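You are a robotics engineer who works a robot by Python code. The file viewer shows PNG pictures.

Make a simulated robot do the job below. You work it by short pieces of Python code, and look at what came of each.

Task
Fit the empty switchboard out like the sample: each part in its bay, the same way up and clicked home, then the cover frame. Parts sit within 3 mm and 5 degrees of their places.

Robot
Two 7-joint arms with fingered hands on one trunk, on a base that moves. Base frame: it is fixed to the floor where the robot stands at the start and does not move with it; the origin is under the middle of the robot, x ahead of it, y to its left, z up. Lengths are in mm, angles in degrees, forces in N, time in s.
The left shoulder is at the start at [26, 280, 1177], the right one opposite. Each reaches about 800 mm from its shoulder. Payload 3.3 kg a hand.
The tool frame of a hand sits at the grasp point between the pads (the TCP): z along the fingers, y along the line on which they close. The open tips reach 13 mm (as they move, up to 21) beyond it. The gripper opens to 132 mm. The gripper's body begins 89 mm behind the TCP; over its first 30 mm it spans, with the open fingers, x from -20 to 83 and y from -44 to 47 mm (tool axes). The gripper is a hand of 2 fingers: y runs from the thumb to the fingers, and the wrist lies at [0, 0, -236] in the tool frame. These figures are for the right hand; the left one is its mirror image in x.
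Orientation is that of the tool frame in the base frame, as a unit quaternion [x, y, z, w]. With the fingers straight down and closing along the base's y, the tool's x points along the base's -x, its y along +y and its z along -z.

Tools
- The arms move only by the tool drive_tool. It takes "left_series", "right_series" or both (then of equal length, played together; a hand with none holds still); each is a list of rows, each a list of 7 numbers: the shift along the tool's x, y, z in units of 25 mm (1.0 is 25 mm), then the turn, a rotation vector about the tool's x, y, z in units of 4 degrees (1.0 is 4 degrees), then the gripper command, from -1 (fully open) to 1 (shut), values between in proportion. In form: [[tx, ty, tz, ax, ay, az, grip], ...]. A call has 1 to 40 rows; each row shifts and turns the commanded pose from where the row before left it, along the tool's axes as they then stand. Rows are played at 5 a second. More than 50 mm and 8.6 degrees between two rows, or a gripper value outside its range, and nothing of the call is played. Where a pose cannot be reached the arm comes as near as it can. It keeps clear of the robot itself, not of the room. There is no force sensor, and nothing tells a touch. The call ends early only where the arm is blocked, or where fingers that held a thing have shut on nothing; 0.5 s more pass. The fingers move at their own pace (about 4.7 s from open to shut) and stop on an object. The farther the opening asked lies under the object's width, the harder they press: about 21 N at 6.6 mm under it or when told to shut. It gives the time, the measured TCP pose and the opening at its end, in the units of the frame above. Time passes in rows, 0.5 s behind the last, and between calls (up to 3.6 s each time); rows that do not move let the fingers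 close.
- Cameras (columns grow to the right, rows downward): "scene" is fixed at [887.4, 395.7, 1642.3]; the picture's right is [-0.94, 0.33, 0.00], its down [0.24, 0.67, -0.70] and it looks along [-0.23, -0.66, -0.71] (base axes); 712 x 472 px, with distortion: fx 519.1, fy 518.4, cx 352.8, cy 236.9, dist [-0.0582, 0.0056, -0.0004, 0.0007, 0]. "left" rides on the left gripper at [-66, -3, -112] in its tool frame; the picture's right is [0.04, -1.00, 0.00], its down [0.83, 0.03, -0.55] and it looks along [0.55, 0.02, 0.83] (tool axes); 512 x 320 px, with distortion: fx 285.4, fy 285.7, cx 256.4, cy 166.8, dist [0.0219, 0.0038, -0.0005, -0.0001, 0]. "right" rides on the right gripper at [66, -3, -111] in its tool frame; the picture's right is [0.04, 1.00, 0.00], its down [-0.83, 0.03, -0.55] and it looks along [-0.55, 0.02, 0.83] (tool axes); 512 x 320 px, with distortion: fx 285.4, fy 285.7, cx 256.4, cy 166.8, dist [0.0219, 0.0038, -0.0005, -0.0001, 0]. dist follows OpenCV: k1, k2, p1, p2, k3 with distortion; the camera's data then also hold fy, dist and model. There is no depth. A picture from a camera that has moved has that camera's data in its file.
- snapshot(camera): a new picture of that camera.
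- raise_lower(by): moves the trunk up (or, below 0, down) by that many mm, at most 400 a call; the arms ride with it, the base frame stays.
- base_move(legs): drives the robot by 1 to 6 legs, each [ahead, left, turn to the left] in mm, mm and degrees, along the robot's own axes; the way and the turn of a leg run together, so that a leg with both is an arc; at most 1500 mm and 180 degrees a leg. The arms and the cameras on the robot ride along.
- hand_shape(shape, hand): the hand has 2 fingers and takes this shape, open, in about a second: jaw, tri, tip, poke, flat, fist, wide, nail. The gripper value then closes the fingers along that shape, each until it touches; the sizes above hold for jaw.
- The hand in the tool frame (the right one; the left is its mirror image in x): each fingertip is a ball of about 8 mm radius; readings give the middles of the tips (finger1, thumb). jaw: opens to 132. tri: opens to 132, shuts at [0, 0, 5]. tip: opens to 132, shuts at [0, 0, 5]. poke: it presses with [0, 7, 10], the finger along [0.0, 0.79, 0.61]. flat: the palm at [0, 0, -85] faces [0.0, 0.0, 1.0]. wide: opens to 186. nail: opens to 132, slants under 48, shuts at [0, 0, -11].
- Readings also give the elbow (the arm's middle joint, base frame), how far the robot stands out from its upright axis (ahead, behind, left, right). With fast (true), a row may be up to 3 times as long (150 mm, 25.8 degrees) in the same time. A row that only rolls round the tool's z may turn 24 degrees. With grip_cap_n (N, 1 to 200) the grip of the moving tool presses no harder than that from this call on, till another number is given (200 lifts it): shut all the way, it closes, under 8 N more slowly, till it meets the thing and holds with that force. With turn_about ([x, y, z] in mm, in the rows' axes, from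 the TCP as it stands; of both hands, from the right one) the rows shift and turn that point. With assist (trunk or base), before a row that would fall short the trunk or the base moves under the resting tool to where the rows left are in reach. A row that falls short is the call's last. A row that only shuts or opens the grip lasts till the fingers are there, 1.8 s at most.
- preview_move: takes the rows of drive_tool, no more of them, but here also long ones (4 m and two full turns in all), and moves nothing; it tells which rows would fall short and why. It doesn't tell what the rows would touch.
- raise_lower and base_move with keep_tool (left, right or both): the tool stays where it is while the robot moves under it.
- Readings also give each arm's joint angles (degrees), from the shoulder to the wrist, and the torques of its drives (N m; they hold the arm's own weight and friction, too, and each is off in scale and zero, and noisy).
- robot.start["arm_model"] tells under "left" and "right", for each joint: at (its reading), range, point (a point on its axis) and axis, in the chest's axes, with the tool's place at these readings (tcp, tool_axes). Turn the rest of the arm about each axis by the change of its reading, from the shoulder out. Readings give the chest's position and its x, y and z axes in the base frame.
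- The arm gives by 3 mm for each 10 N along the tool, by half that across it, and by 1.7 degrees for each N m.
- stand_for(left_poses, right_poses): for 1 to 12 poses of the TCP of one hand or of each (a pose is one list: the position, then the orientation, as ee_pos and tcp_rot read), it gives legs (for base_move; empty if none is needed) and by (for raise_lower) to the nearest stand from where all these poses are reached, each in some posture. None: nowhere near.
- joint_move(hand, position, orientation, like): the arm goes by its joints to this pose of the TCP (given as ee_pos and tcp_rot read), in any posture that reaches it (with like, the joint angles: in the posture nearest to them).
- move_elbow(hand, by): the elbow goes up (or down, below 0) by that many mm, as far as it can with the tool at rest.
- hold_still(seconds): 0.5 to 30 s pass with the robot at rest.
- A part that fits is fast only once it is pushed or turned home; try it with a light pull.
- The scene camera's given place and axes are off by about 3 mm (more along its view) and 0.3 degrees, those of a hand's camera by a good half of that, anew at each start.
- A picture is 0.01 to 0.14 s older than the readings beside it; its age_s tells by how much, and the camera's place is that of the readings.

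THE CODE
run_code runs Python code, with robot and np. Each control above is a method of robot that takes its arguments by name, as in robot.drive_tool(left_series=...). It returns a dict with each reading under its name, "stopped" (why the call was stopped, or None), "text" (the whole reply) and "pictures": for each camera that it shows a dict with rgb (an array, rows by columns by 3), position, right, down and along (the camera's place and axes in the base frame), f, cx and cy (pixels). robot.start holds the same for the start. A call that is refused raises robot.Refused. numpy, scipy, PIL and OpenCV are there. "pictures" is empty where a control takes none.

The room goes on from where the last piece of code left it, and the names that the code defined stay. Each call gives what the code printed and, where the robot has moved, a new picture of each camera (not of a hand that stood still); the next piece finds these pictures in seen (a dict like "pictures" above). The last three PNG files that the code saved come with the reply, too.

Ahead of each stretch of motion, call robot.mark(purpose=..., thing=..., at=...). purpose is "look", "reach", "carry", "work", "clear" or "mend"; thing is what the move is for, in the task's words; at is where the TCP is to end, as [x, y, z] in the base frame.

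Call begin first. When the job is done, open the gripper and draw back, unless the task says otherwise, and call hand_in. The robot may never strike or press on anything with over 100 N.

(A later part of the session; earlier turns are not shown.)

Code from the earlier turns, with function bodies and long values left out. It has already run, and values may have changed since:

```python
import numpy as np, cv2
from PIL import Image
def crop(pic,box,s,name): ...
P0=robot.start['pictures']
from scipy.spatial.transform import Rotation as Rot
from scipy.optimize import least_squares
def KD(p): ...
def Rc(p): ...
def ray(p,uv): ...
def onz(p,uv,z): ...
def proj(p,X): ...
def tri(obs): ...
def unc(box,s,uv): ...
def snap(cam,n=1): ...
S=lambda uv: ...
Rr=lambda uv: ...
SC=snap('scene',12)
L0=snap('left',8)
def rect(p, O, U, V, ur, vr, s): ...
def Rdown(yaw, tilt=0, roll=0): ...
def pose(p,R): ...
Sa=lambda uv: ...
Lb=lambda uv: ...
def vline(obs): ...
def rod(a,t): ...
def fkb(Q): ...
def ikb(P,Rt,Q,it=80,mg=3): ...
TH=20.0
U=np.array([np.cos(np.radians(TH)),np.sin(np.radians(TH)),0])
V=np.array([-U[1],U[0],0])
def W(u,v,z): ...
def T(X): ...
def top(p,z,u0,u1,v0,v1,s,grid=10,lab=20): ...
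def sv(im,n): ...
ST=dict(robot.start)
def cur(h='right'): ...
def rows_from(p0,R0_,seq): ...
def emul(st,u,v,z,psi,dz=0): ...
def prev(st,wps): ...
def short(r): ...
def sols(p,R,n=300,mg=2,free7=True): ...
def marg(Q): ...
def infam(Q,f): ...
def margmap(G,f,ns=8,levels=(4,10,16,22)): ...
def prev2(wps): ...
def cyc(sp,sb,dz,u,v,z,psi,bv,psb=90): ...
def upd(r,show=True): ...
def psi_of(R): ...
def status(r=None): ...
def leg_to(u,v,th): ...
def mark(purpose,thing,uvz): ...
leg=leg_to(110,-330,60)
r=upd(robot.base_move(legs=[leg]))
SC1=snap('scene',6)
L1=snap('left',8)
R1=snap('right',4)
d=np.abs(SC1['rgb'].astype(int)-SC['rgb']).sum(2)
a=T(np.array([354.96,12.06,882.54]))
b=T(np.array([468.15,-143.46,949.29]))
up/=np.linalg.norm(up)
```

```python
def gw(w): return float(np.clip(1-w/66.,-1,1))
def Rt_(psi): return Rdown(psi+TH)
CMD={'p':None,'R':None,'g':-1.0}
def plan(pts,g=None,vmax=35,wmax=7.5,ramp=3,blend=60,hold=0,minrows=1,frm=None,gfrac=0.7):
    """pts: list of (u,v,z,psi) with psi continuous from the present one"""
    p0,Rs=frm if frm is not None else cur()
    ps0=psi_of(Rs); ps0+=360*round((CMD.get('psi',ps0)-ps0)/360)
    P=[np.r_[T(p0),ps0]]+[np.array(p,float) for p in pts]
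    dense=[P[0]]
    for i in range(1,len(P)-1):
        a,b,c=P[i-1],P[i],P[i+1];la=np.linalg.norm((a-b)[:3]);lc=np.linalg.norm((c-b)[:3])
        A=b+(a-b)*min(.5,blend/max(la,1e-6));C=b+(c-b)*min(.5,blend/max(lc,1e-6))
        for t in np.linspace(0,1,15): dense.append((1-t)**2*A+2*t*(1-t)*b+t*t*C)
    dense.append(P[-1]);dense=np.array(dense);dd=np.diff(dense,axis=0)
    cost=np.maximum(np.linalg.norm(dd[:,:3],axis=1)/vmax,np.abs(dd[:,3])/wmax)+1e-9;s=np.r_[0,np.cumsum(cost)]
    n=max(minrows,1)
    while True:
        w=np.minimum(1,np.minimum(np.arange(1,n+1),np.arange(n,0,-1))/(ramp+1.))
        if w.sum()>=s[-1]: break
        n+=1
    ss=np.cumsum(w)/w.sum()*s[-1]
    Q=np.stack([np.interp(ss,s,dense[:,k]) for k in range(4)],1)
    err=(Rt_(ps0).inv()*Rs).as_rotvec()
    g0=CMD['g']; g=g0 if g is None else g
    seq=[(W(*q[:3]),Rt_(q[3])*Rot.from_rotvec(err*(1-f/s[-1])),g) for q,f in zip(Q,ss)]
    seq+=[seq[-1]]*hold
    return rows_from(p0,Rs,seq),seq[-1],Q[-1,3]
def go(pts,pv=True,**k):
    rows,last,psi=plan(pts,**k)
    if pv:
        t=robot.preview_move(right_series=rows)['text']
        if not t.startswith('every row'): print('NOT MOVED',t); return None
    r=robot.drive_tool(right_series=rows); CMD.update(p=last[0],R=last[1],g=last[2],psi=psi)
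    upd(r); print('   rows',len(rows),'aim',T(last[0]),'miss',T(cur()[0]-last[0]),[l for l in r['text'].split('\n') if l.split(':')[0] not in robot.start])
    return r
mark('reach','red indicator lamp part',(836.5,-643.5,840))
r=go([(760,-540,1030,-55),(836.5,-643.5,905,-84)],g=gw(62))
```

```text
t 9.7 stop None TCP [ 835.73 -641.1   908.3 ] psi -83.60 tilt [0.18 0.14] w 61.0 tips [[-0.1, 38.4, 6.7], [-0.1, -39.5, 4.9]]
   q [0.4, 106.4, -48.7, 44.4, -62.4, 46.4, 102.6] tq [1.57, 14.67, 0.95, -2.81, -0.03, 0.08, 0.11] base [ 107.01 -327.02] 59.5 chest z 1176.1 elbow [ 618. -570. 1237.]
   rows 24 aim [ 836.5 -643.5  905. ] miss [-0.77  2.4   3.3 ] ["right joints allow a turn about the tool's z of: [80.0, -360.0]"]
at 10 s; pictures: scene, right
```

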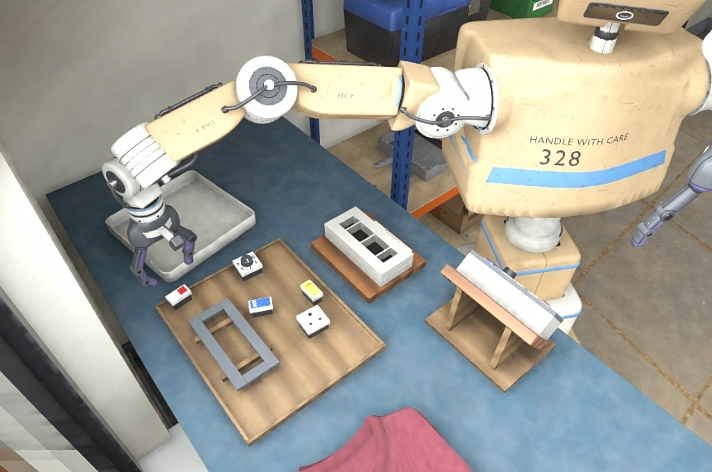

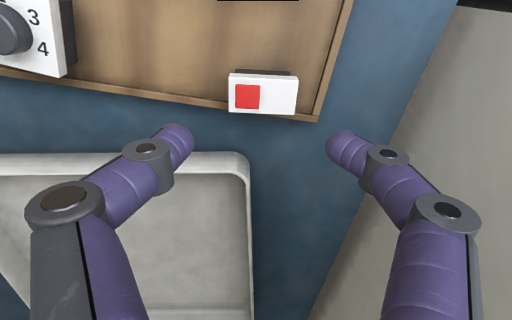

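```python
_p,_R=np.array(robot.start['right_ee_pos']),Rot.from_quat(robot.start['right_tcp_rot'])
CAMp=_R.inv().apply(P0['right']['position']-_p); CAMR=_R.as_matrix().T@Rc(P0['right']).T
print(CAMp,CAMR)
_p,_R=cur(); pp=r['pictures']['right']; print(_R.inv().apply(pp['position']-_p))
def tcp_of(pic):
    R=Rot.from_matrix(Rc(pic).T@CAMR.T); return pic['position']-R.apply(CAMp),R
def fresh(n=1):
    pic=snap('right',n); p,R=tcp_of(pic); ST['right_ee_pos']=p; ST['right_tcp_rot']=R.as_quat(); return pic
R2=fresh(6); status()
sv(top(R2,835,800,875,-680,-600,12,5,10),'a.png')
crop(R2,(215,55,315,130),10,'b.png')
SC2=snap('scene',4); crop(SC2,(110,190,230,320),7,'c.png')
```

```text
[  66.61   -3.31 -110.07] [[ 0.04 -0.83 -0.55]
 [ 1.    0.04  0.02]
 [ 0.   -0.55  0.83]]
Traceback (most recent call last):
  File "code18", line 5, in <module>
    _p,_R=cur(); pp=r['pictures']['right']; print(_R.inv().apply(pp['position']-_p))
                    ~~~~~~~~~~~~~^^^^^^^^^
KeyError: 'right'
at 10 s; pictures: none, as the robot has not moved
```

```python
print(Rot.from_quat([-0.641, 0.768, 0.0, -0.001]).inv().apply(R1['position']-np.array([587.9, -37.3, 1141.3])))
print(Rot.from_quat([0.0, 1.0, 0.002, -0.001]).inv().apply(L0['position']-np.array([346.8, -0.0, 1132.5])))
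def tcp_of(pic):
    R=Rot.from_matrix(Rc(pic).T@CAMR.T); return pic['position']-R.apply(CAMp),R
def fresh(n=1):
    pic=snap('right',n); p,R=tcp_of(pic); ST['right_ee_pos']=p; ST['right_tcp_rot']=R.as_quat(); return pic
R2=fresh(6); status()
print(robot.preview_move(right_series=[[0,0,0,0,0,0,CMD['g']]])['text'], cur()[0])
sv(top(R2,835,800,875,-680,-600,12,5,10),'a.png')
crop(R2,(215,55,315,130),10,'b.png')
SC2=snap('scene',4); crop(SC2,(110,190,230,320),7,'c.png')
```

```text
[  64.93   -2.58 -113.  ]
[ -64.98   -3.05 -112.24]
t 9.7 stop None TCP [ 835.94 -641.3   908.37] psi -83.74 tilt [0.16 0.25] w 61.0 tips [[-0.1, 38.4, 6.7], [-0.1, -39.5, 4.9]]
   q [0.4, 106.4, -48.7, 44.4, -62.4, 46.4, 102.6] tq [1.57, 14.67, 0.95, -2.81, -0.03, 0.08, 0.11] base [ 107.01 -327.02] 59.5 chest z 1176.1 elbow [ 618. -570. 1237.]
every row is in reach
right fingertips at the last pose, as now bent (base frame): [[1040.0, -302.0, 901.0], [970.0, -336.0, 902.0]] [1004.86 -316.71  908.37]
at 10 s; pictures: scene, a.png, b.png, c.png
```

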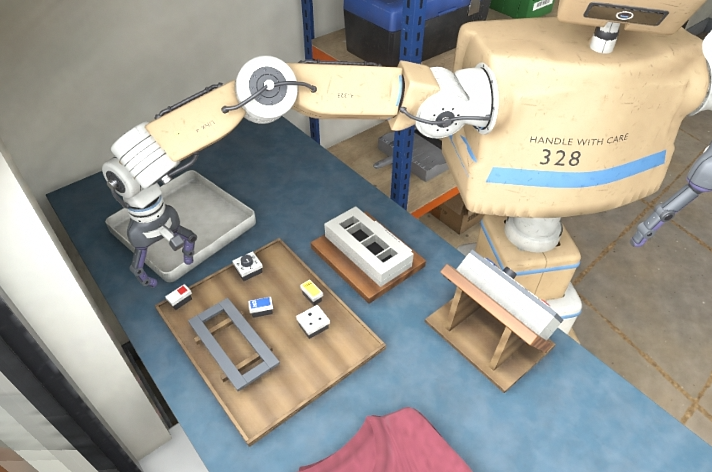

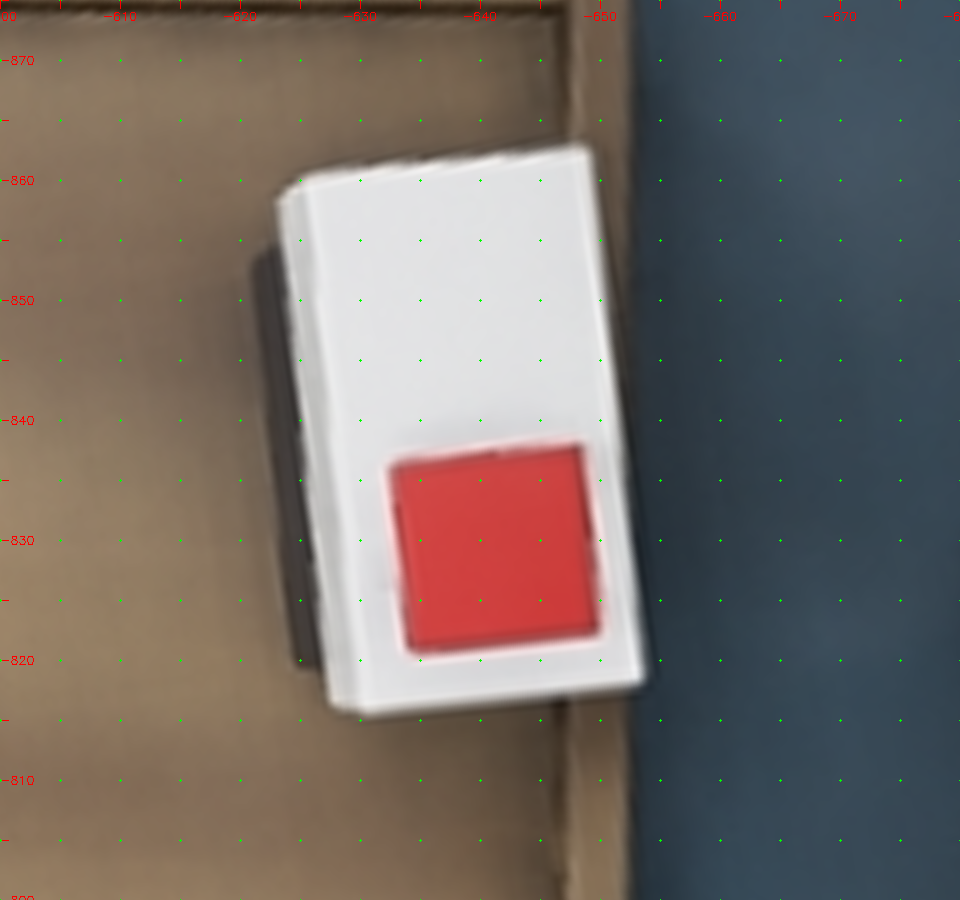

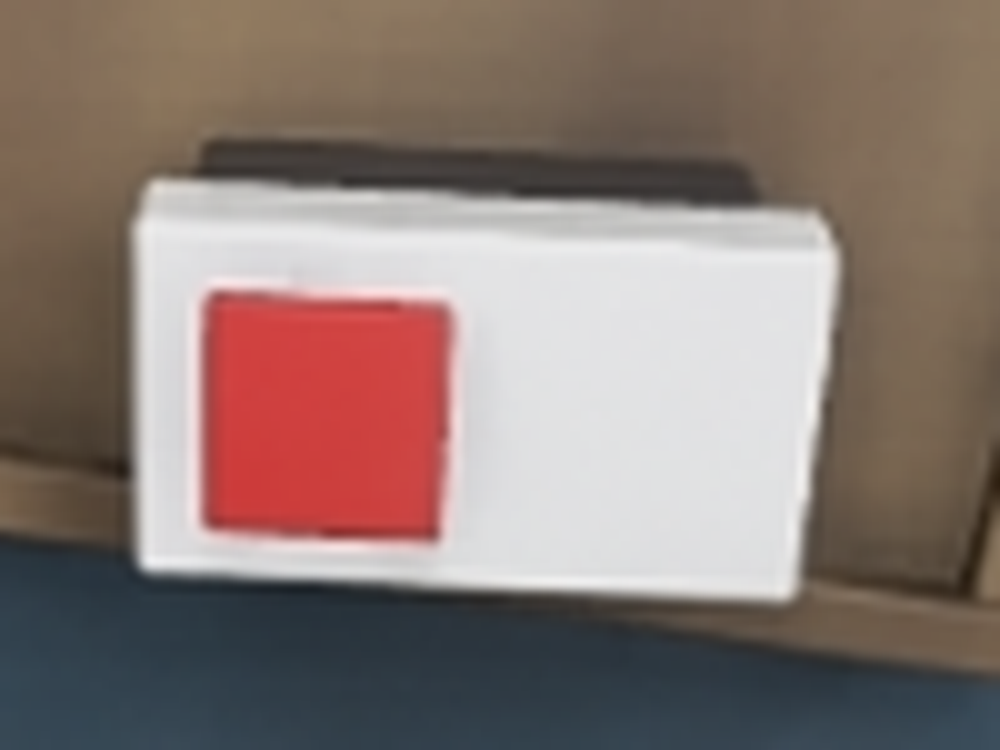

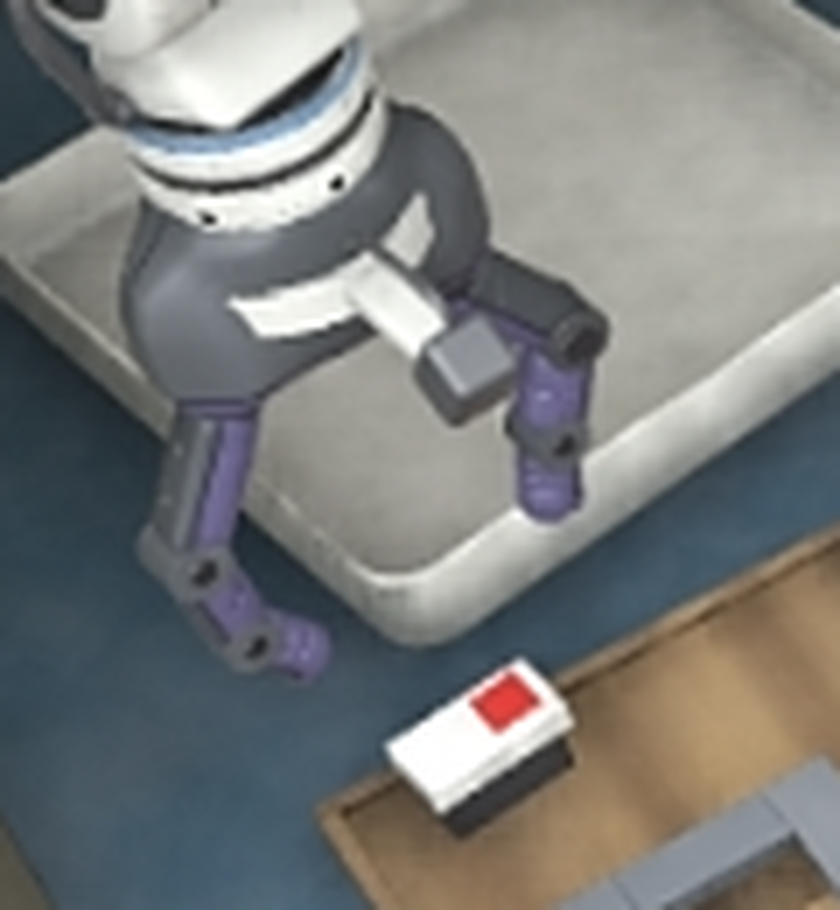

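```python
from scipy.ndimage import map_coordinates
CAMp=np.array([66.,-3.,-111.])
def toolcam(pic):
    q=dict(pic); q['position']=CAMp.copy(); q['right'],q['down'],q['along']=CAMR.T; return q
def edge_pts(pic,A,B,n=14,w=4,sign=0,t0=.12,t1=.88,chan=None,thr=4):
    g=pic['rgb'].astype(float); g=g@np.array([.3,.59,.11]) if chan is None else g@np.array(chan)
    ts=np.linspace(t0,t1,n); X=A+(B-A)*ts[:,None]; uv=proj(pic,X); d=proj(pic,X+(B-A)*.01)-uv; d/=np.linalg.norm(d,axis=1)[:,None]
    nr=np.stack([-d[:,1],d[:,0]],1); s=np.arange(-w,w+.01,.25); out=[]
    for p,nn,dd in zip(uv,nr,d):
        if not(2<p[0]<g.shape[1]-3 and 2<p[1]<g.shape[0]-3): continue
        pr=np.mean([map_coordinates(g,[(p[1]+k*dd[1])+s*nn[1],(p[0]+k*dd[0])+s*nn[0]],order=3,mode='nearest',prefilter=False) for k in(-1,0,1)],0)
        gr=np.gradient(pr,.25); gr=np.abs(gr) if sign==0 else gr*sign; i=int(np.argmax(gr))
        if i in(0,len(s)-1) or gr[i]<thr: continue
        o=.5*(gr[i-1]-gr[i+1])/(gr[i-1]-2*gr[i]+gr[i+1]); out.append(p+nn*(s[i]+.25*o))
    return np.array(out).reshape(-1,2)
def rays(pic,uv):
    K,D=KD(pic); n=cv2.undistortPoints(uv.reshape(-1,1,2),K,D).reshape(-1,2); d=np.c_[n,np.ones(len(n))]@Rc(pic); return d/np.linalg.norm(d,axis=1)[:,None]
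def fit(pic,model,x0,sig,ws=(4,2.5,2),draw=None,box=None,s=8):
    """model(x)->list of (A,B,kwargs)"""
    x=np.array(x0,float);x0=x.copy();sig=np.array(sig,float)
    for w in ws:
        E=[edge_pts(pic,A,B,**{'w':w,**k}) for A,B,k in model(x)]; Ds=[rays(pic,e) if len(e) else None for e in E]
        def res(x):
            o=[]
            for (A,B,k),d in zip(model(x),Ds):
                if d is None: continue
                n=np.cross(A-pic['position'],B-pic['position']);n/=np.linalg.norm(n);o.append(d@n*pic['f']/.4)
            return np.concatenate(o+[(x-x0)/sig])
        m=len(x0)
        def rr(x):
            v=res(x); a=v[:-m]; v[:-m]=np.sign(a)*np.sqrt(np.log1p(a*a)); return v
        sol=least_squares(rr,x,x_scale=np.minimum(sig,1));x=sol.x
    rms=np.median(np.abs(res(x)[:-m]))*.4
    if draw:
        allp=np.vstack([proj(pic,np.array([A,B])) for A,B,k in model(x)])
        if box is None:
            H,Wd=pic['rgb'].shape[:2]; box=(int(max(0,allp[:,0].min()-25)),int(max(0,allp[:,1].min()-25)),int(min(Wd,allp[:,0].max()+25)),int(min(H,allp[:,1].max()+25)))
            s=max(2,int(1100/max(box[2]-box[0],box[3]-box[1])))
        im=np.array(Image.fromarray(pic['rgb']).crop(box).resize(((box[2]-box[0])*s,(box[3]-box[1])*s),Image.BICUBIC))
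        f=lambda p: tuple(int(round(c)) for c in (np.array(p)-box[:2]+.5)*s-.5)
        for (A,B,k),e in zip(model(x),E):
            q=proj(pic,A+(B-A)*np.linspace(0,1,8)[:,None])
            for a,b in zip(q,q[1:]): cv2.line(im,f(a),f(b),(0,255,0),1)
            for p in e: cv2.circle(im,f(p),2,(255,0,255),-1)
        sv(im,draw)
    return x,rms
def rectedges(c,R,a,b,z=0,ks=({},)*4):
    P=[np.array(c)+R.apply([sx*a/2,sy*b/2,z]) for sx,sy in((1,-1),(1,1),(-1,1),(-1,-1))]
    return [(P[i],P[(i+1)%4],ks[i]) for i in range(4) if ks[i] is not None]
def plate_model(x): # tool frame: x,y,z,rx,ry,rz,width,length
    return rectedges(x[:3],Rot.from_rotvec(np.radians(x[3:6])),x[6],x[7],ks=({'sign':1,'w':1.5,'thr':2},{'sign':1},{'sign':1},{'sign':1}))
tp=toolcam(R2); p,R=tcp_of(R2); c=R.inv().apply(W(839,-639.5,835)-p); print(T(p),c)
print(fit(tp,plate_model,[*c,0,0,0,23.7,45],[9,9,9,.01,.01,9,3,.01],draw='a.png'))
def tipsdraw(pic,name,box=(130,90,400,200),s=4):
    tp=toolcam(pic); im=np.array(Image.fromarray(pic['rgb']).crop(box).resize(((box[2]-box[0])*s,(box[3]-box[1])*s),Image.BICUBIC))
    for t in ST['right_fingertips']:
        t=np.array(t);d=t-CAMp;d/=np.linalg.norm(d);a=np.cross(d,[1,0,0]);a/=np.linalg.norm(a);b=np.cross(d,a)
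        for q in proj(tp,[t+8*(np.cos(k)*a+np.sin(k)*b) for k in np.linspace(0,6.28,40)]): cv2.circle(im,tuple(int(c) for c in (q-box[:2]+.5)*s),1,(0,255,0),-1)
    sv(im,name)
tipsdraw(R2,'b.png')
# triangulate plate corners with the scene camera
for a,b in [((384,748),(838,255)),((522,659),(138,572)),((573,705),(135,222)),((436,803),(838,255)),((384,748),(798,600))][1:]:
    X,e=tri([(SC2,unc((110,190),7,a)),(R2,unc((215,55),10,b))]); print(T(X),e)
```

```text
[ 835.57 -640.72  907.44] [ 0.54  3.31 72.46]
(array([ 0.72,  3.5 , 71.85,  0.  ,  0.  ,  0.43, 23.96, 45.  ]), np.float64(0.06436645531342843))
[ 817.22 -650.08  842.68] [1.2, 1.2]
[ 813.83 -628.41  839.54] [2.1, 2.1]
[ 858.61 -624.26  836.57] [1.6, 1.6]
[ 861.31 -645.92  841.89] [0.5, 0.5]
at 10 s; pictures: a.png, b.png
```

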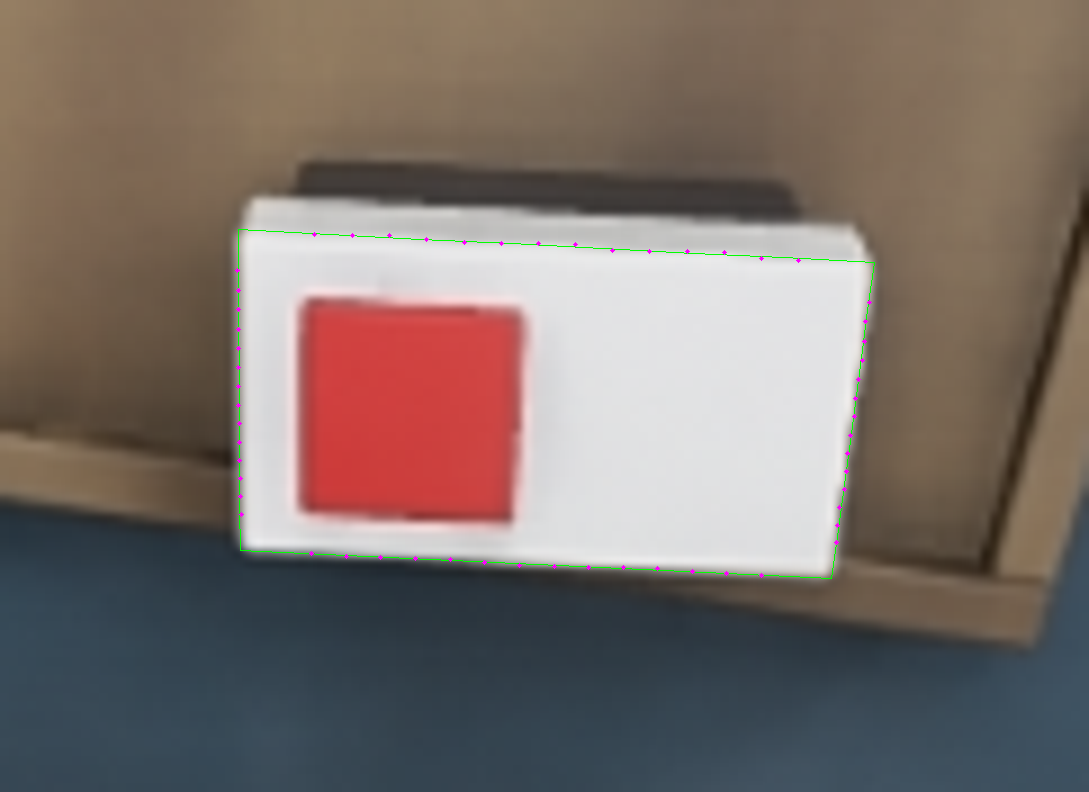

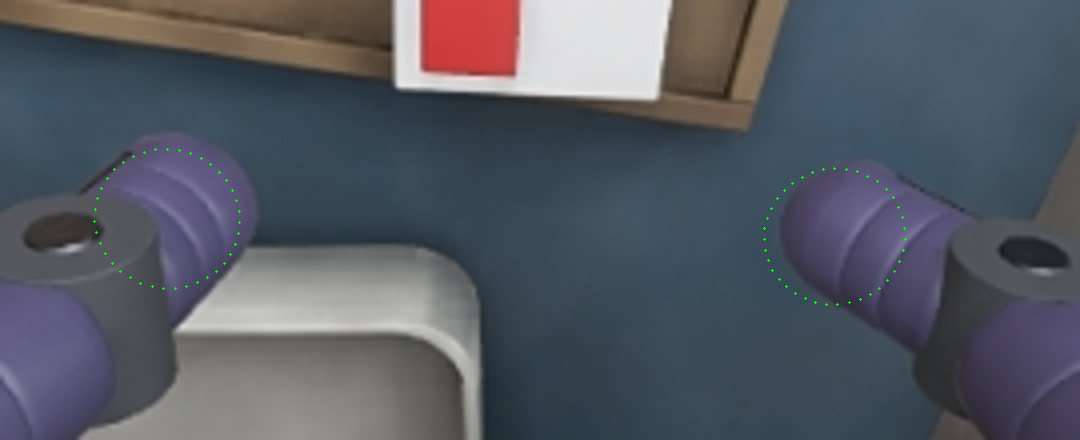

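```python
p,R=tcp_of(R2); ST['right_ee_pos']=p
plate=T(p+R.apply([0.72,3.5,71.85])); print(plate)
psi=psi_of(R)-0.43
tgt=plate-T(Rt_(psi).apply([1.2,1.4,1.5])); print(tgt,psi)
r=go([(*tgt,psi)],vmax=14,ramp=2,hold=1)
R3=fresh(6); tp=toolcam(R3); status()
print(fit(tp,plate_model,[1.2,1.4,1.5,0,0,0,23.9,45],[9,9,9,.01,.01,9,3,.01],ws=(8,5,3,2),draw='a.png'))
tipsdraw(R3,'b.png')
SC2=snap('scene',6); crop(SC2,(150,265,210,320),14,'c.png')
```

```text
[ 839.16 -639.3   835.61]
[ 837.89 -640.64  837.11] -84.1681870503707
t 12.0 stop None TCP [ 838.45 -643.58  837.3 ] psi -84.17 tilt [-0.31 -0.53] w 61.0 tips [[-0.1, 38.4, 6.7], [-0.1, -39.5, 4.9]]
   q [-11.8, 98.4, -42.3, 42.3, -51.5, 44.2, 110.0] tq [2.87, 13.79, 0.82, -2.94, -0.09, -0.1, 0.08] base [ 107.01 -327.02] 59.5 chest z 1176.1 elbow [ 625. -570. 1197.]
   rows 9 aim [ 837.89 -640.64  837.11] miss [ 0.56 -2.94  0.19] ["right joints allow a turn about the tool's z of: [70.0, -360.0]"]
t 12.0 stop None TCP [ 837.52 -644.86  837.5 ] psi -84.28 tilt [-0.13 -0.54] w 61.0 tips [[-0.1, 38.4, 6.7], [-0.1, -39.5, 4.9]]
   q [-11.8, 98.4, -42.3, 42.3, -51.5, 44.2, 110.0] tq [2.87, 13.79, 0.82, -2.94, -0.09, -0.1, 0.08] base [ 107.01 -327.02] 59.5 chest z 1176.1 elbow [ 625. -570. 1197.]
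(array([ 4.9 ,  1.79,  3.84, -0.  ,  0.  ,  6.01, 23.69, 45.  ]), np.float64(0.06043094812623309))
at 12 s; pictures: scene, right, a.png, b.png, c.png
```

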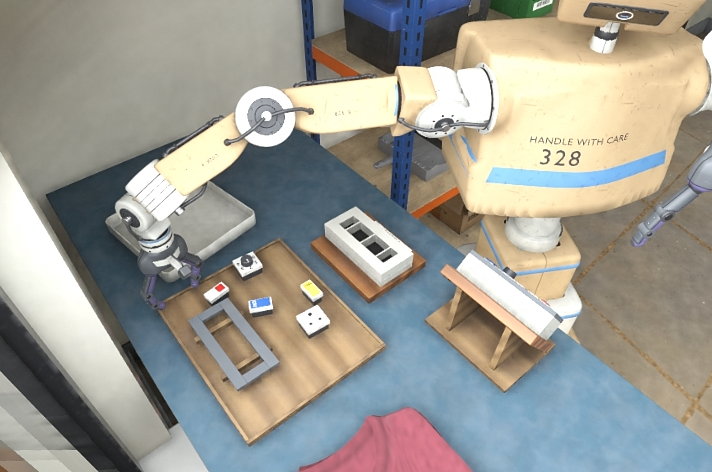

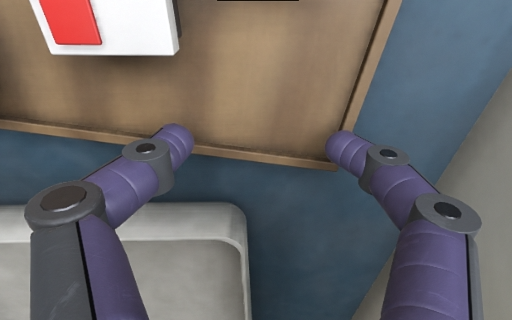

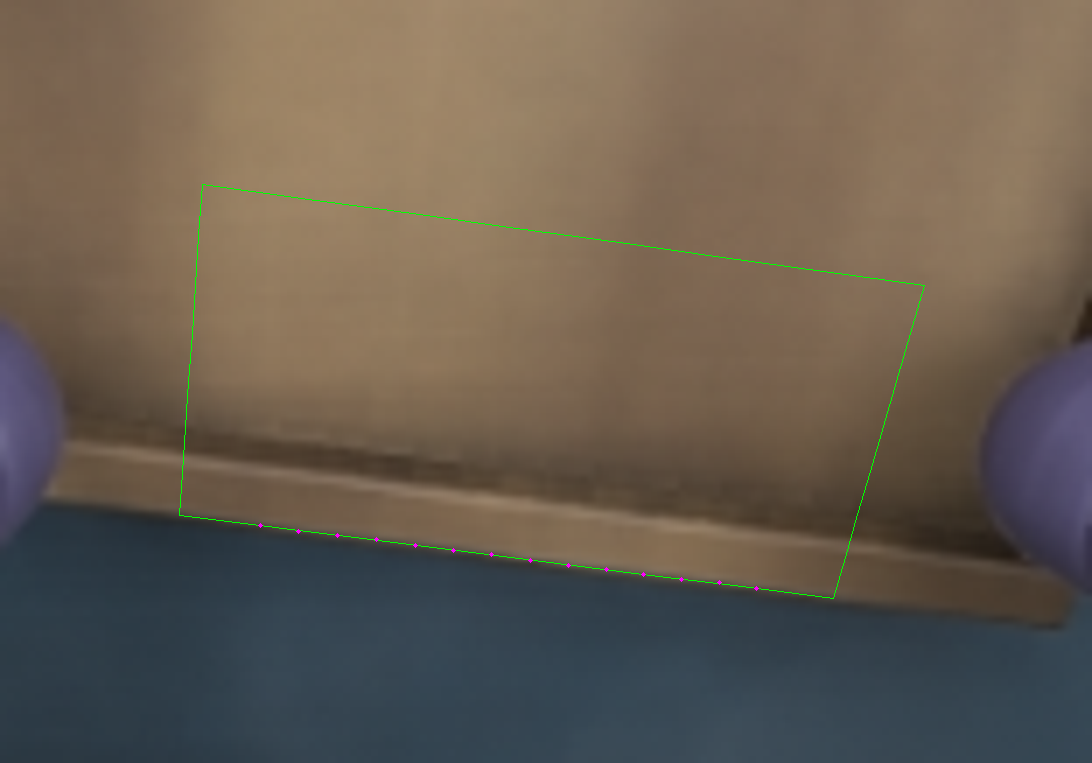

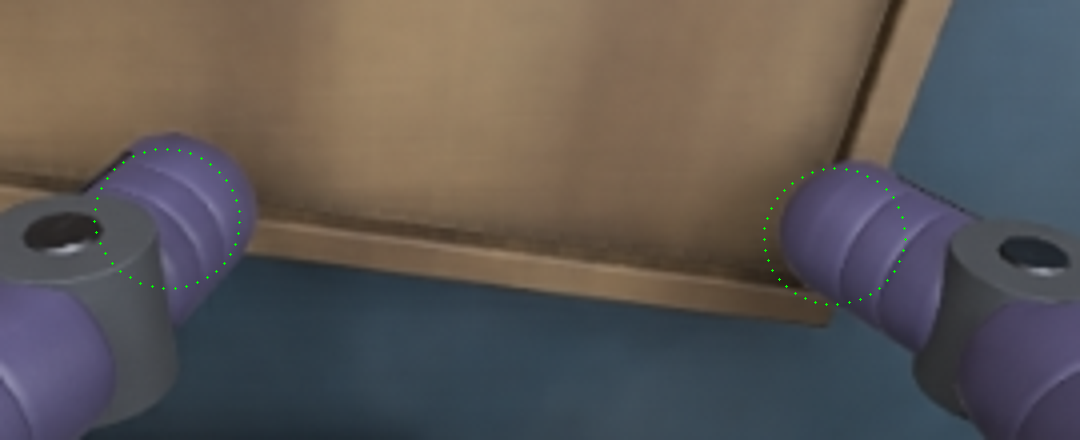

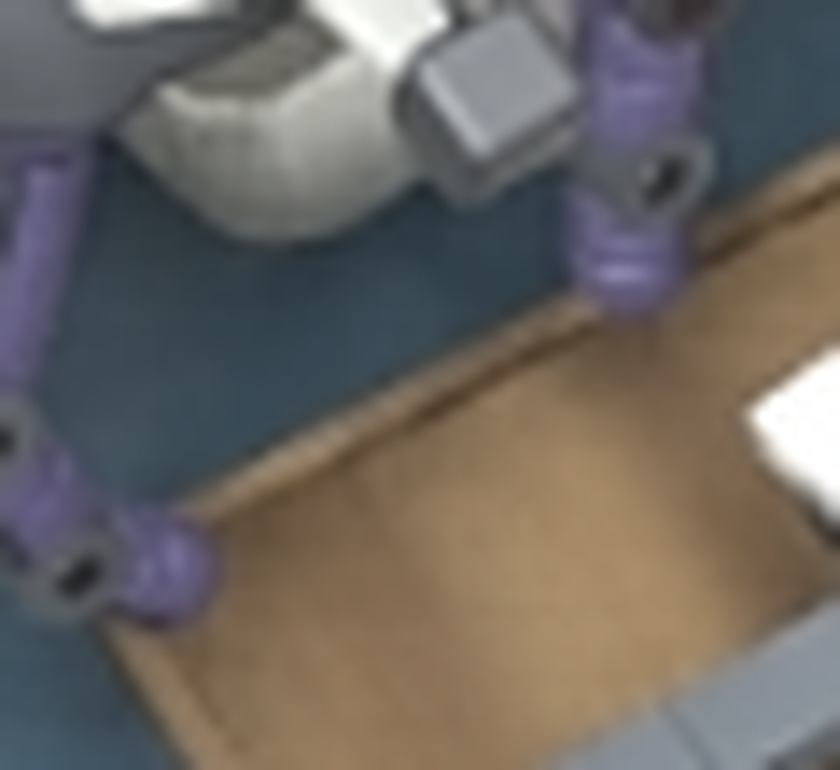

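```python
sv(top(SC2,835,590,880,-690,-370,4),'a.png')
sv(top(R3,835.6,740,830,-650,-560,10,5,10),'b.png')
```

```text
at 12 s; pictures: a.png, b.png
```

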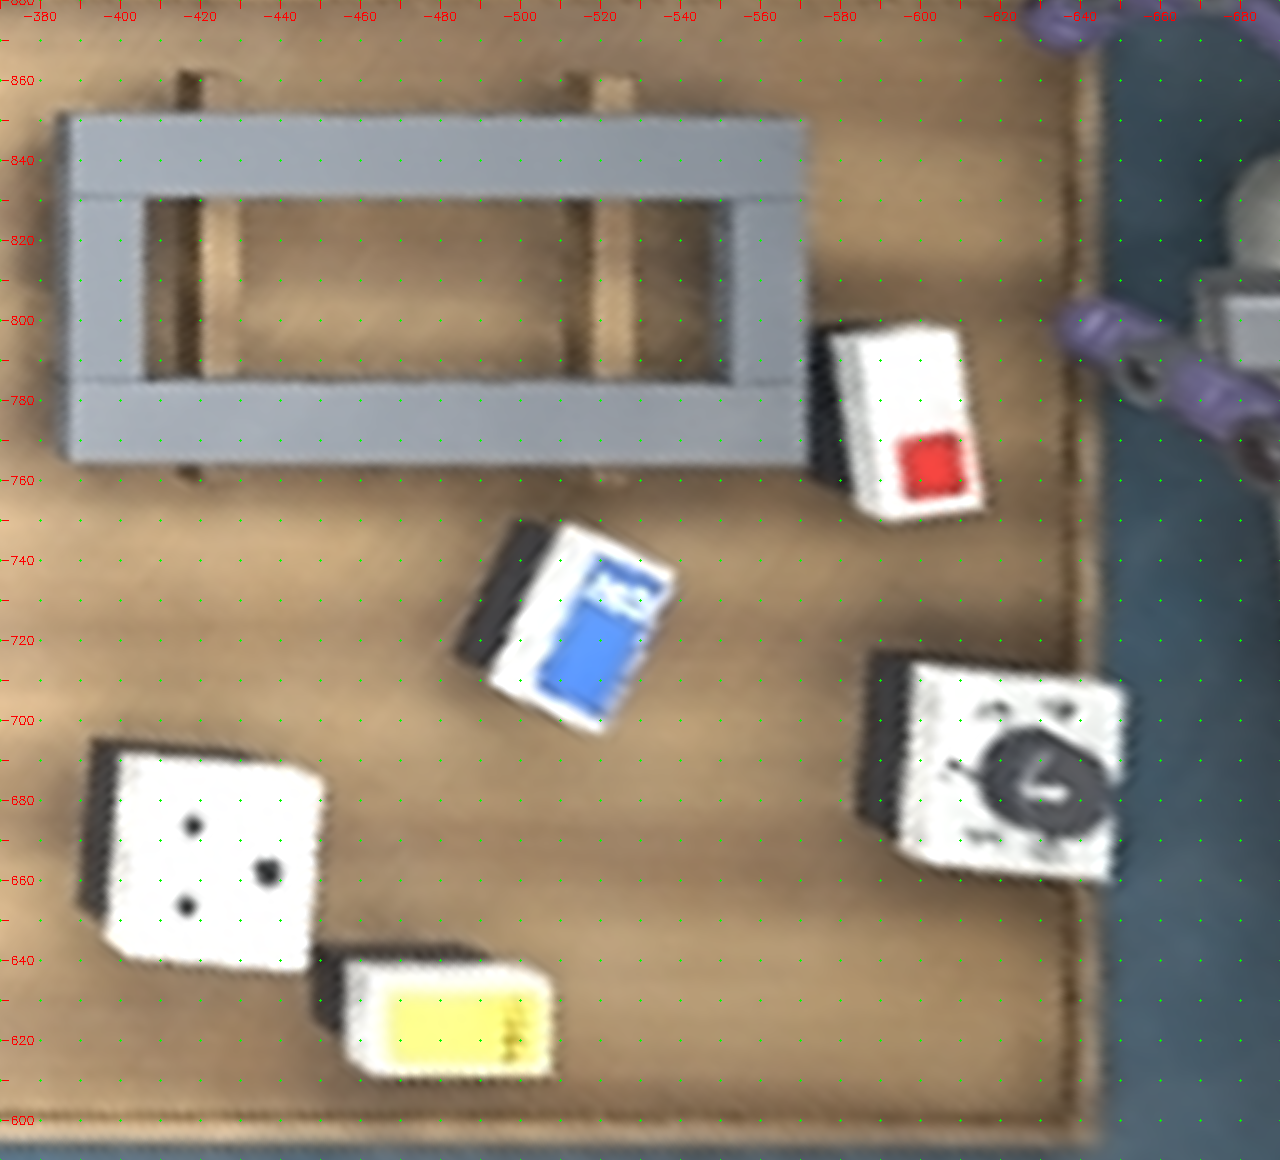

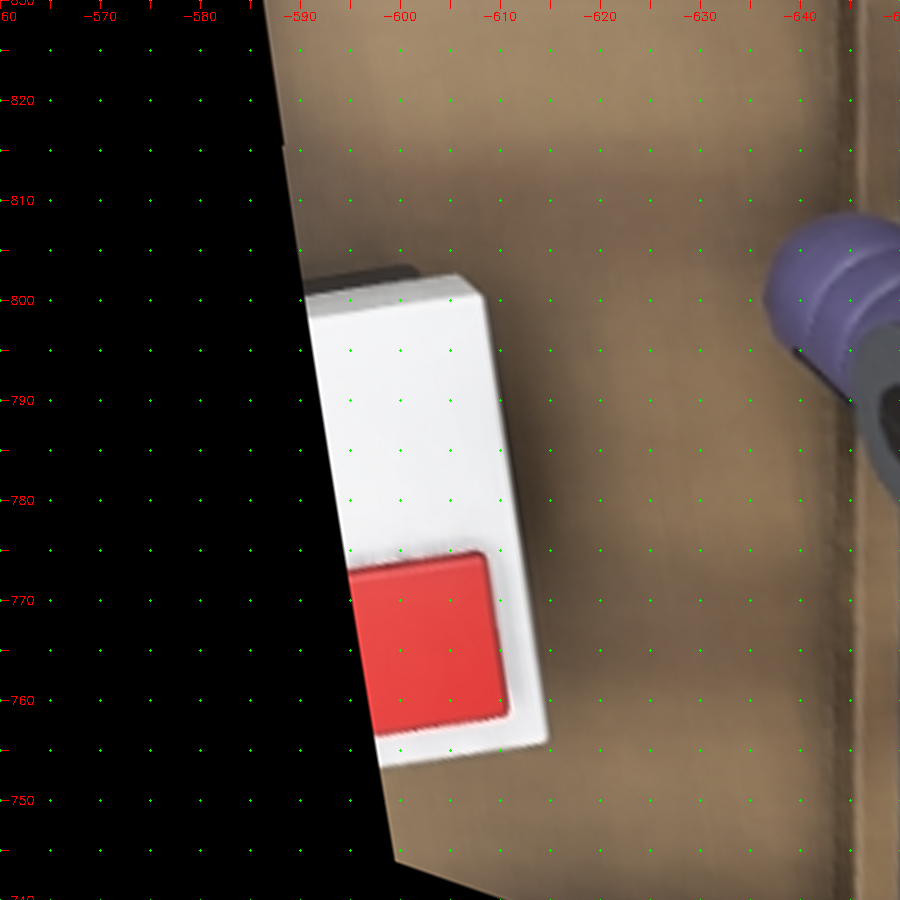

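```python
def start_tips(n=8):
    R=cur()[1]; o=[]
    for k in range(n):
        d=np.ones(3)*((k+.5)/n-.5)
        t=robot.preview_move(right_series=[[*map(float,R.inv().apply(d)/25),0,0,0,CMD['g']]])['right fingertips at the last pose, as now bent (base frame)']
        o.append(np.array(t)-d)
    return np.mean(o,0),np.std(o,0)
m,sd=start_tips(); print(T(m),sd, T(m.mean(0)))
# tray corner in both hand pictures
sv(np.hstack([top(R2,810,860,900,-675,-635,12,5,10),top(R3,810,860,900,-675,-635,12,5,10)]),'a.png')
```

```text
[[ 876.36 -639.55  830.62]
 [ 798.76 -647.36  831.88]] [[0.29 0.29 0.29]
 [0.29 0.29 0.29]] [ 837.56 -643.46  831.25]
at 12 s; pictures: scene, a.png
```

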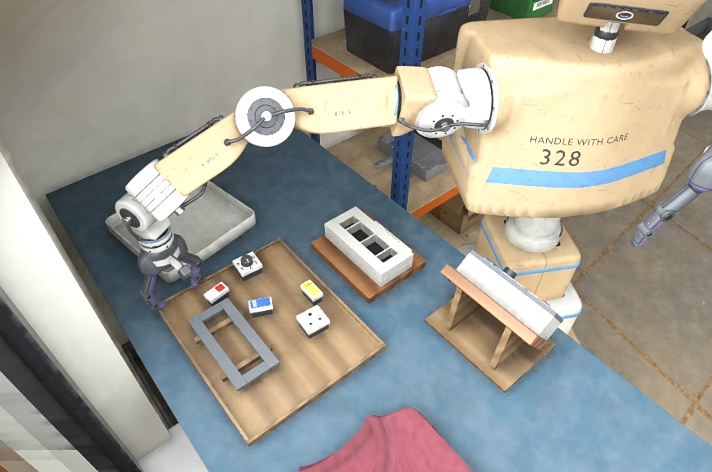

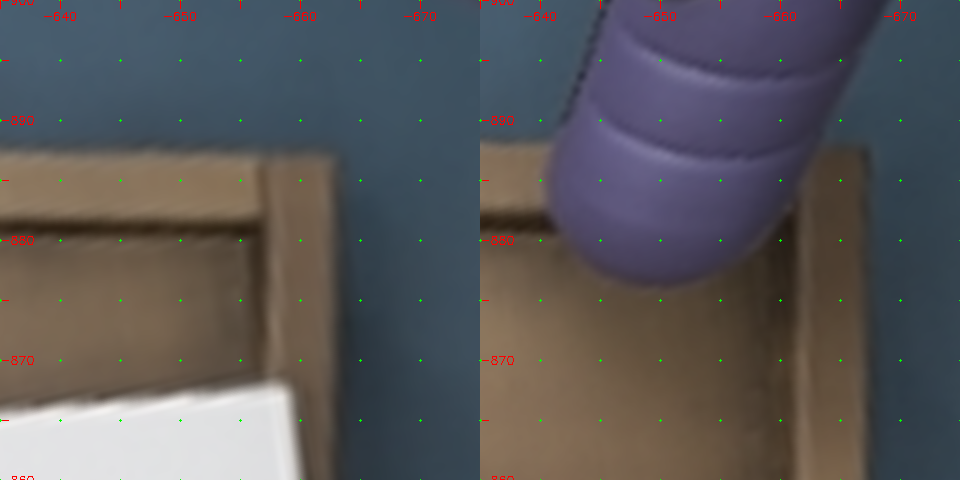

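```python
KEY='right fingertips at the last pose, as now bent (base frame)'
def cmdpose():
    tips=np.array(ST['right_fingertips']);A=[];B=[]
    for d in [(500,0,0),(-500.3,0,0),(0,500.2,0),(0,-500.6,0),(0.4,0.3,500.4),(-.2,.6,-500.7)]:
        t=robot.preview_move(right_series=[[*(float(c)/25 for c in d),0,0,0,CMD['g']]])[KEY]
        A+=list(tips+d);B+=list(t)
    A=np.array(A);B=np.array(B);R,rs=Rot.align_vectors(B-B.mean(0),A-A.mean(0))
    return B.mean(0)-R.apply(A.mean(0)),R
p,R=cmdpose(); print(T(p),psi_of(R),np.degrees(T(R.apply([0,0,1]))[:2]))
def withpose(pic,p,R):
    q=dict(pic); q['position']=p+R.apply(CAMp); q['right'],q['down'],q['along']=(R.as_matrix()@CAMR).T; q['tcp']=(p,R); q['raw']=pic.get('raw',pic); return q
def fresh(n=4):
    pic=snap('right',n); p,R=cmdpose(); pm,Rm=tcp_of(pic); ST['right_ee_pos']=p; ST['right_tcp_rot']=R.as_quat()
    print('cmd',T(p),'psi %.2f'%psi_of(R),'tilt',np.degrees(T(R.apply([0,0,1]))[:2]),'| cam reading - cmd',T(pm-p),np.degrees((R.inv()*Rm).as_rotvec()))
    return withpose(pic,p,R)
R3=fresh(4)
def plate_w(x,ks=({'sign':1},)*4): # table frame u,v,z,psi,width,length
    return rectedges(W(*x[:3]),Rt_(x[3]),x[4],x[5],ks=ks)
print(fit(R3,lambda x:plate_w(x,(None,{'sign':1,'w':1.5,'t0':.45},{'sign':1},{'sign':1,'t1':.55})),[776.5,-598,835.3,-81.8,24,45],[9,9,9,9,.01,.01],ws=(8,5,3,2),draw='a.png'))
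```

```text
[ 838.1  -643.18  837.  ] -84.29177925737817 [-0.12 -0.26]
cmd [ 838.1  -643.18  837.  ] psi -84.29 tilt [-0.12 -0.26] | cam reading - cmd [-0.59 -1.67  0.5 ] [ 0.04 -0.27 -0.02]
(array([ 776.81, -598.04,  835.12,  -81.53,   24.  ,   45.  ]), np.float64(0.023802858152656994))
at 12 s; pictures: scene, a.png
```

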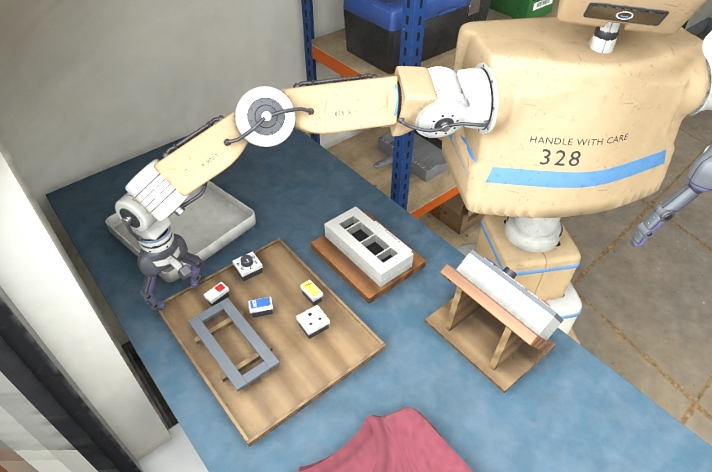

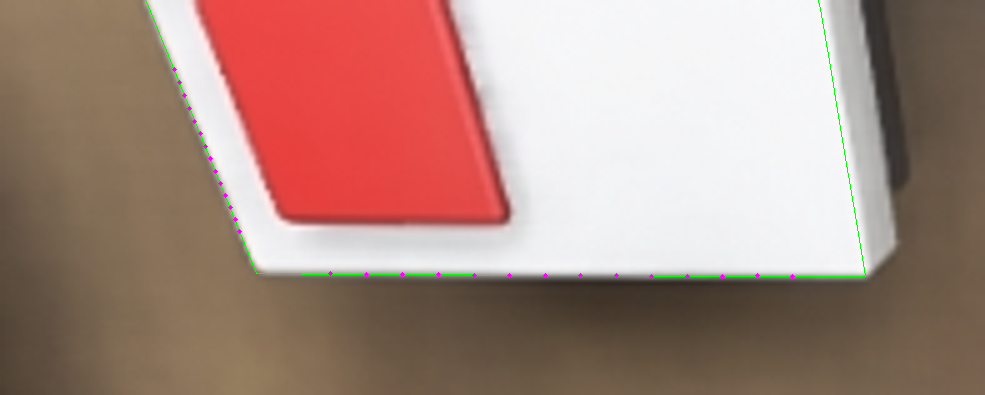

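```python
GO=np.array([1.2,1.4,1.5])
psi=-81.5; tgt=np.array([776.8,-598.0,835.2])-T(Rt_(psi).apply(GO)); print(tgt)
mark('mend','red indicator lamp part',tgt)
r=go([(838,-643,874,-84.3),(tgt[0],tgt[1],874,psi),(*tgt,psi)],vmax=15,ramp=2,blend=16,hold=1)
R4=fresh(4); tp=toolcam(R4)
print(fit(tp,plate_model,[1.2,1.4,1.5,0,0,0,23.9,45],[9,9,9,.01,.01,9,3,.01],ws=(8,5,3,2),draw='a.png'))
SC2=snap('scene',6); crop(SC2,(185,260,250,320),14,'c.png')
```

```text
[ 775.59 -599.39  836.7 ]
t 15.6 stop None TCP [ 775.46 -600.86  836.6 ] psi -81.59 tilt [-0.16  0.02] w 61.0 tips [[-0.1, 38.4, 6.7], [-0.1, -39.5, 4.9]]
   q [45.9, 109.6, -80.9, 78.3, -57.9, 20.4, 117.2] tq [-0.36, 10.1, 2.15, -1.43, 0.05, 0.07, 0.07] base [ 107.01 -327.02] 59.5 chest z 1176.1 elbow [ 584. -626. 1232.]
   rows 13 aim [ 775.59 -599.39  836.7 ] miss [-0.13 -1.47 -0.1 ] ["right joints allow a turn about the tool's z of: [60.0, -350.0]"]
cmd [ 775.54 -599.4   836.75] psi -81.48 tilt [-0.03 -0.07] | cam reading - cmd [-0.86 -1.66  0.41] [0.18 0.17 0.14]
(array([ 1.71,  2.34,  1.01, -0.  ,  0.  , -0.07, 23.98, 45.  ]), np.float64(0.07579400612882486))
at 16 s; pictures: scene, right, a.png, c.png
```

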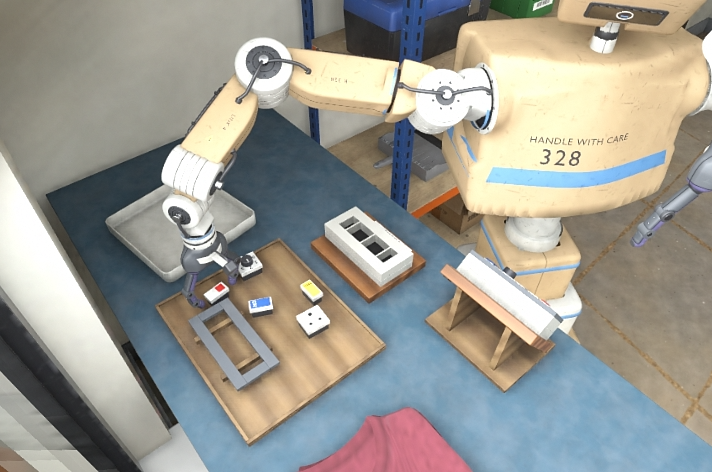

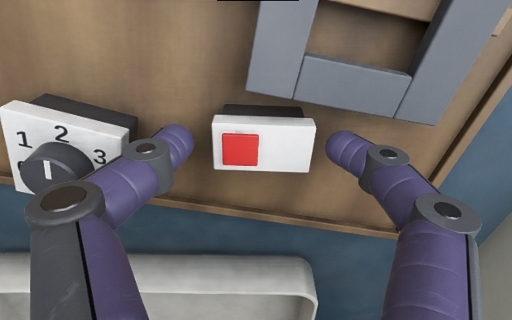

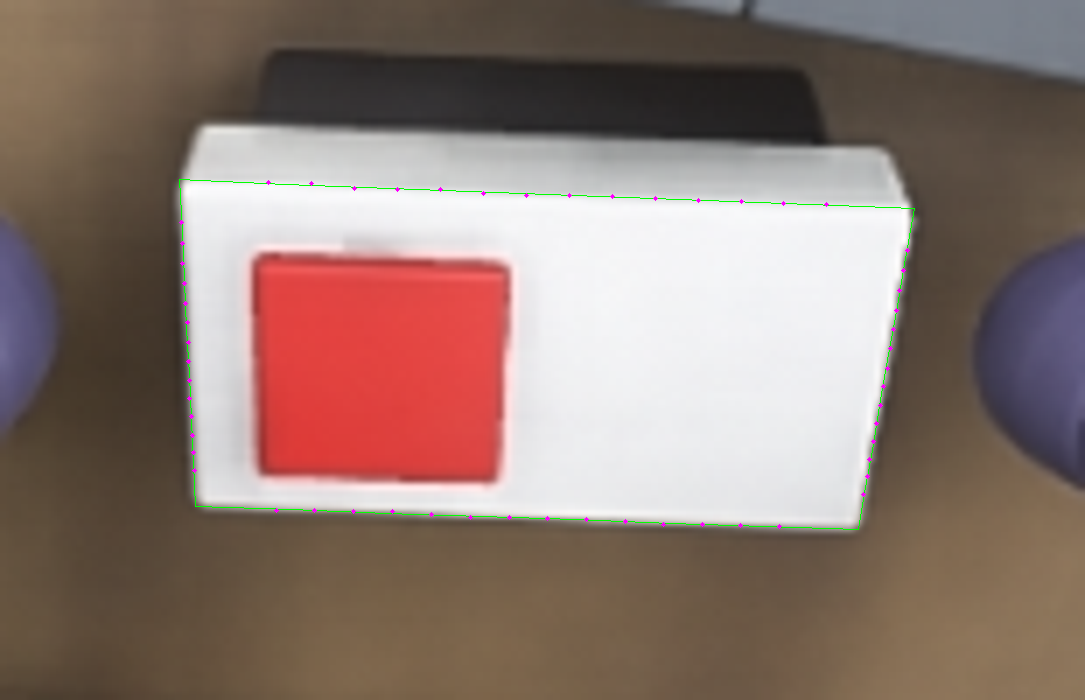

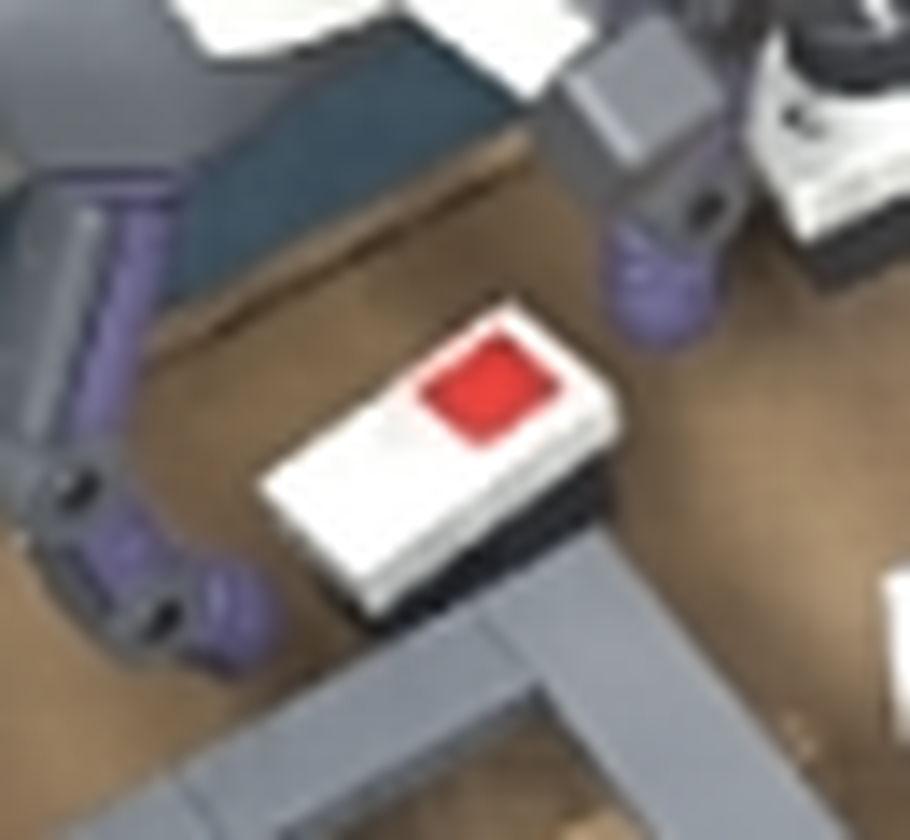

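```python
xp=np.array([1.71,2.34,1.01,0,0,-0.07,23.98,45])
def m2(y,xp=xp):
    c=xp[:3];R=Rot.from_rotvec(np.radians(xp[3:6]));f=lambda *a:c+R.apply(a);w=xp[6]/2
    t,bw,bl,h=y
    return [(f(w,-22,t),f(w,22,t),{'sign':1}),(f(bw/2,-bl/2,h),f(bw/2,bl/2,h),{'sign':-1}),(f(bw/2,bl/2,h),f(bw/2,bl/2,h-13),{'sign':-1,'n':4,'t0':.3,'t1':.7}),(f(bw/2,-bl/2,h-13),f(bw/2,-bl/2,h),{'sign':-1,'n':4,'t0':.3,'t1':.7})]
for h in (29,30,31): print(fit(tp,m2,[9,19,39,h],[5,5,5,.01],draw='a.png'))
def grip(g,cap=None,n=1):
    k={} if cap is None else {'grip_cap_n':cap}
    r=robot.drive_tool(right_series=[[0,0,0,0,0,0,g]]*n,**k); CMD['g']=g; return upd(r)
mark('reach','red indicator lamp part',tgt)
r=grip(1.0,12,2)
R5=fresh(4); tp=toolcam(R5)
print(fit(tp,plate_model,[1.2,1.4,1.5,0,0,0,24,45],[9,9,9,5,5,9,.01,.01],ws=(5,3,2),draw='b.png'))
```

```text
(array([ 8.76, 18.63, 39.82, 29.  ]), np.float64(0.09650237513357528))
(array([ 8.76, 17.86, 40.1 , 30.  ]), np.float64(0.09248070224704195))
(array([ 8.76, 17.08, 40.38, 31.  ]), np.float64(0.10445428351039976))
t 17.0 stop None TCP [ 775.39 -601.05  836.6 ] psi -81.59 tilt [-0.16  0.02] w 40.6 tips [[-0.3, 27.7, 5.0], [-0.3, -28.0, 4.5]]
   q [45.9, 109.6, -80.9, 78.3, -57.9, 20.4, 117.2] tq [0.31, 9.63, 2.43, -1.22, -0.01, -0.03, 0.1] base [ 107.01 -327.02] 59.5 chest z 1176.1 elbow [ 585. -626. 1233.]
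cmd [ 775.19 -599.29  836.7 ] psi -81.47 tilt [-0.04 -0.07] | cam reading - cmd [-0.55 -2.02  0.5 ] [0.16 0.14 0.16]
(array([ 1.97,  1.36,  0.44, -0.36, -0.55, -0.05, 24.  , 45.  ]), np.float64(0.09923894293678982))
at 17 s; pictures: scene, right, a.png, b.png
```

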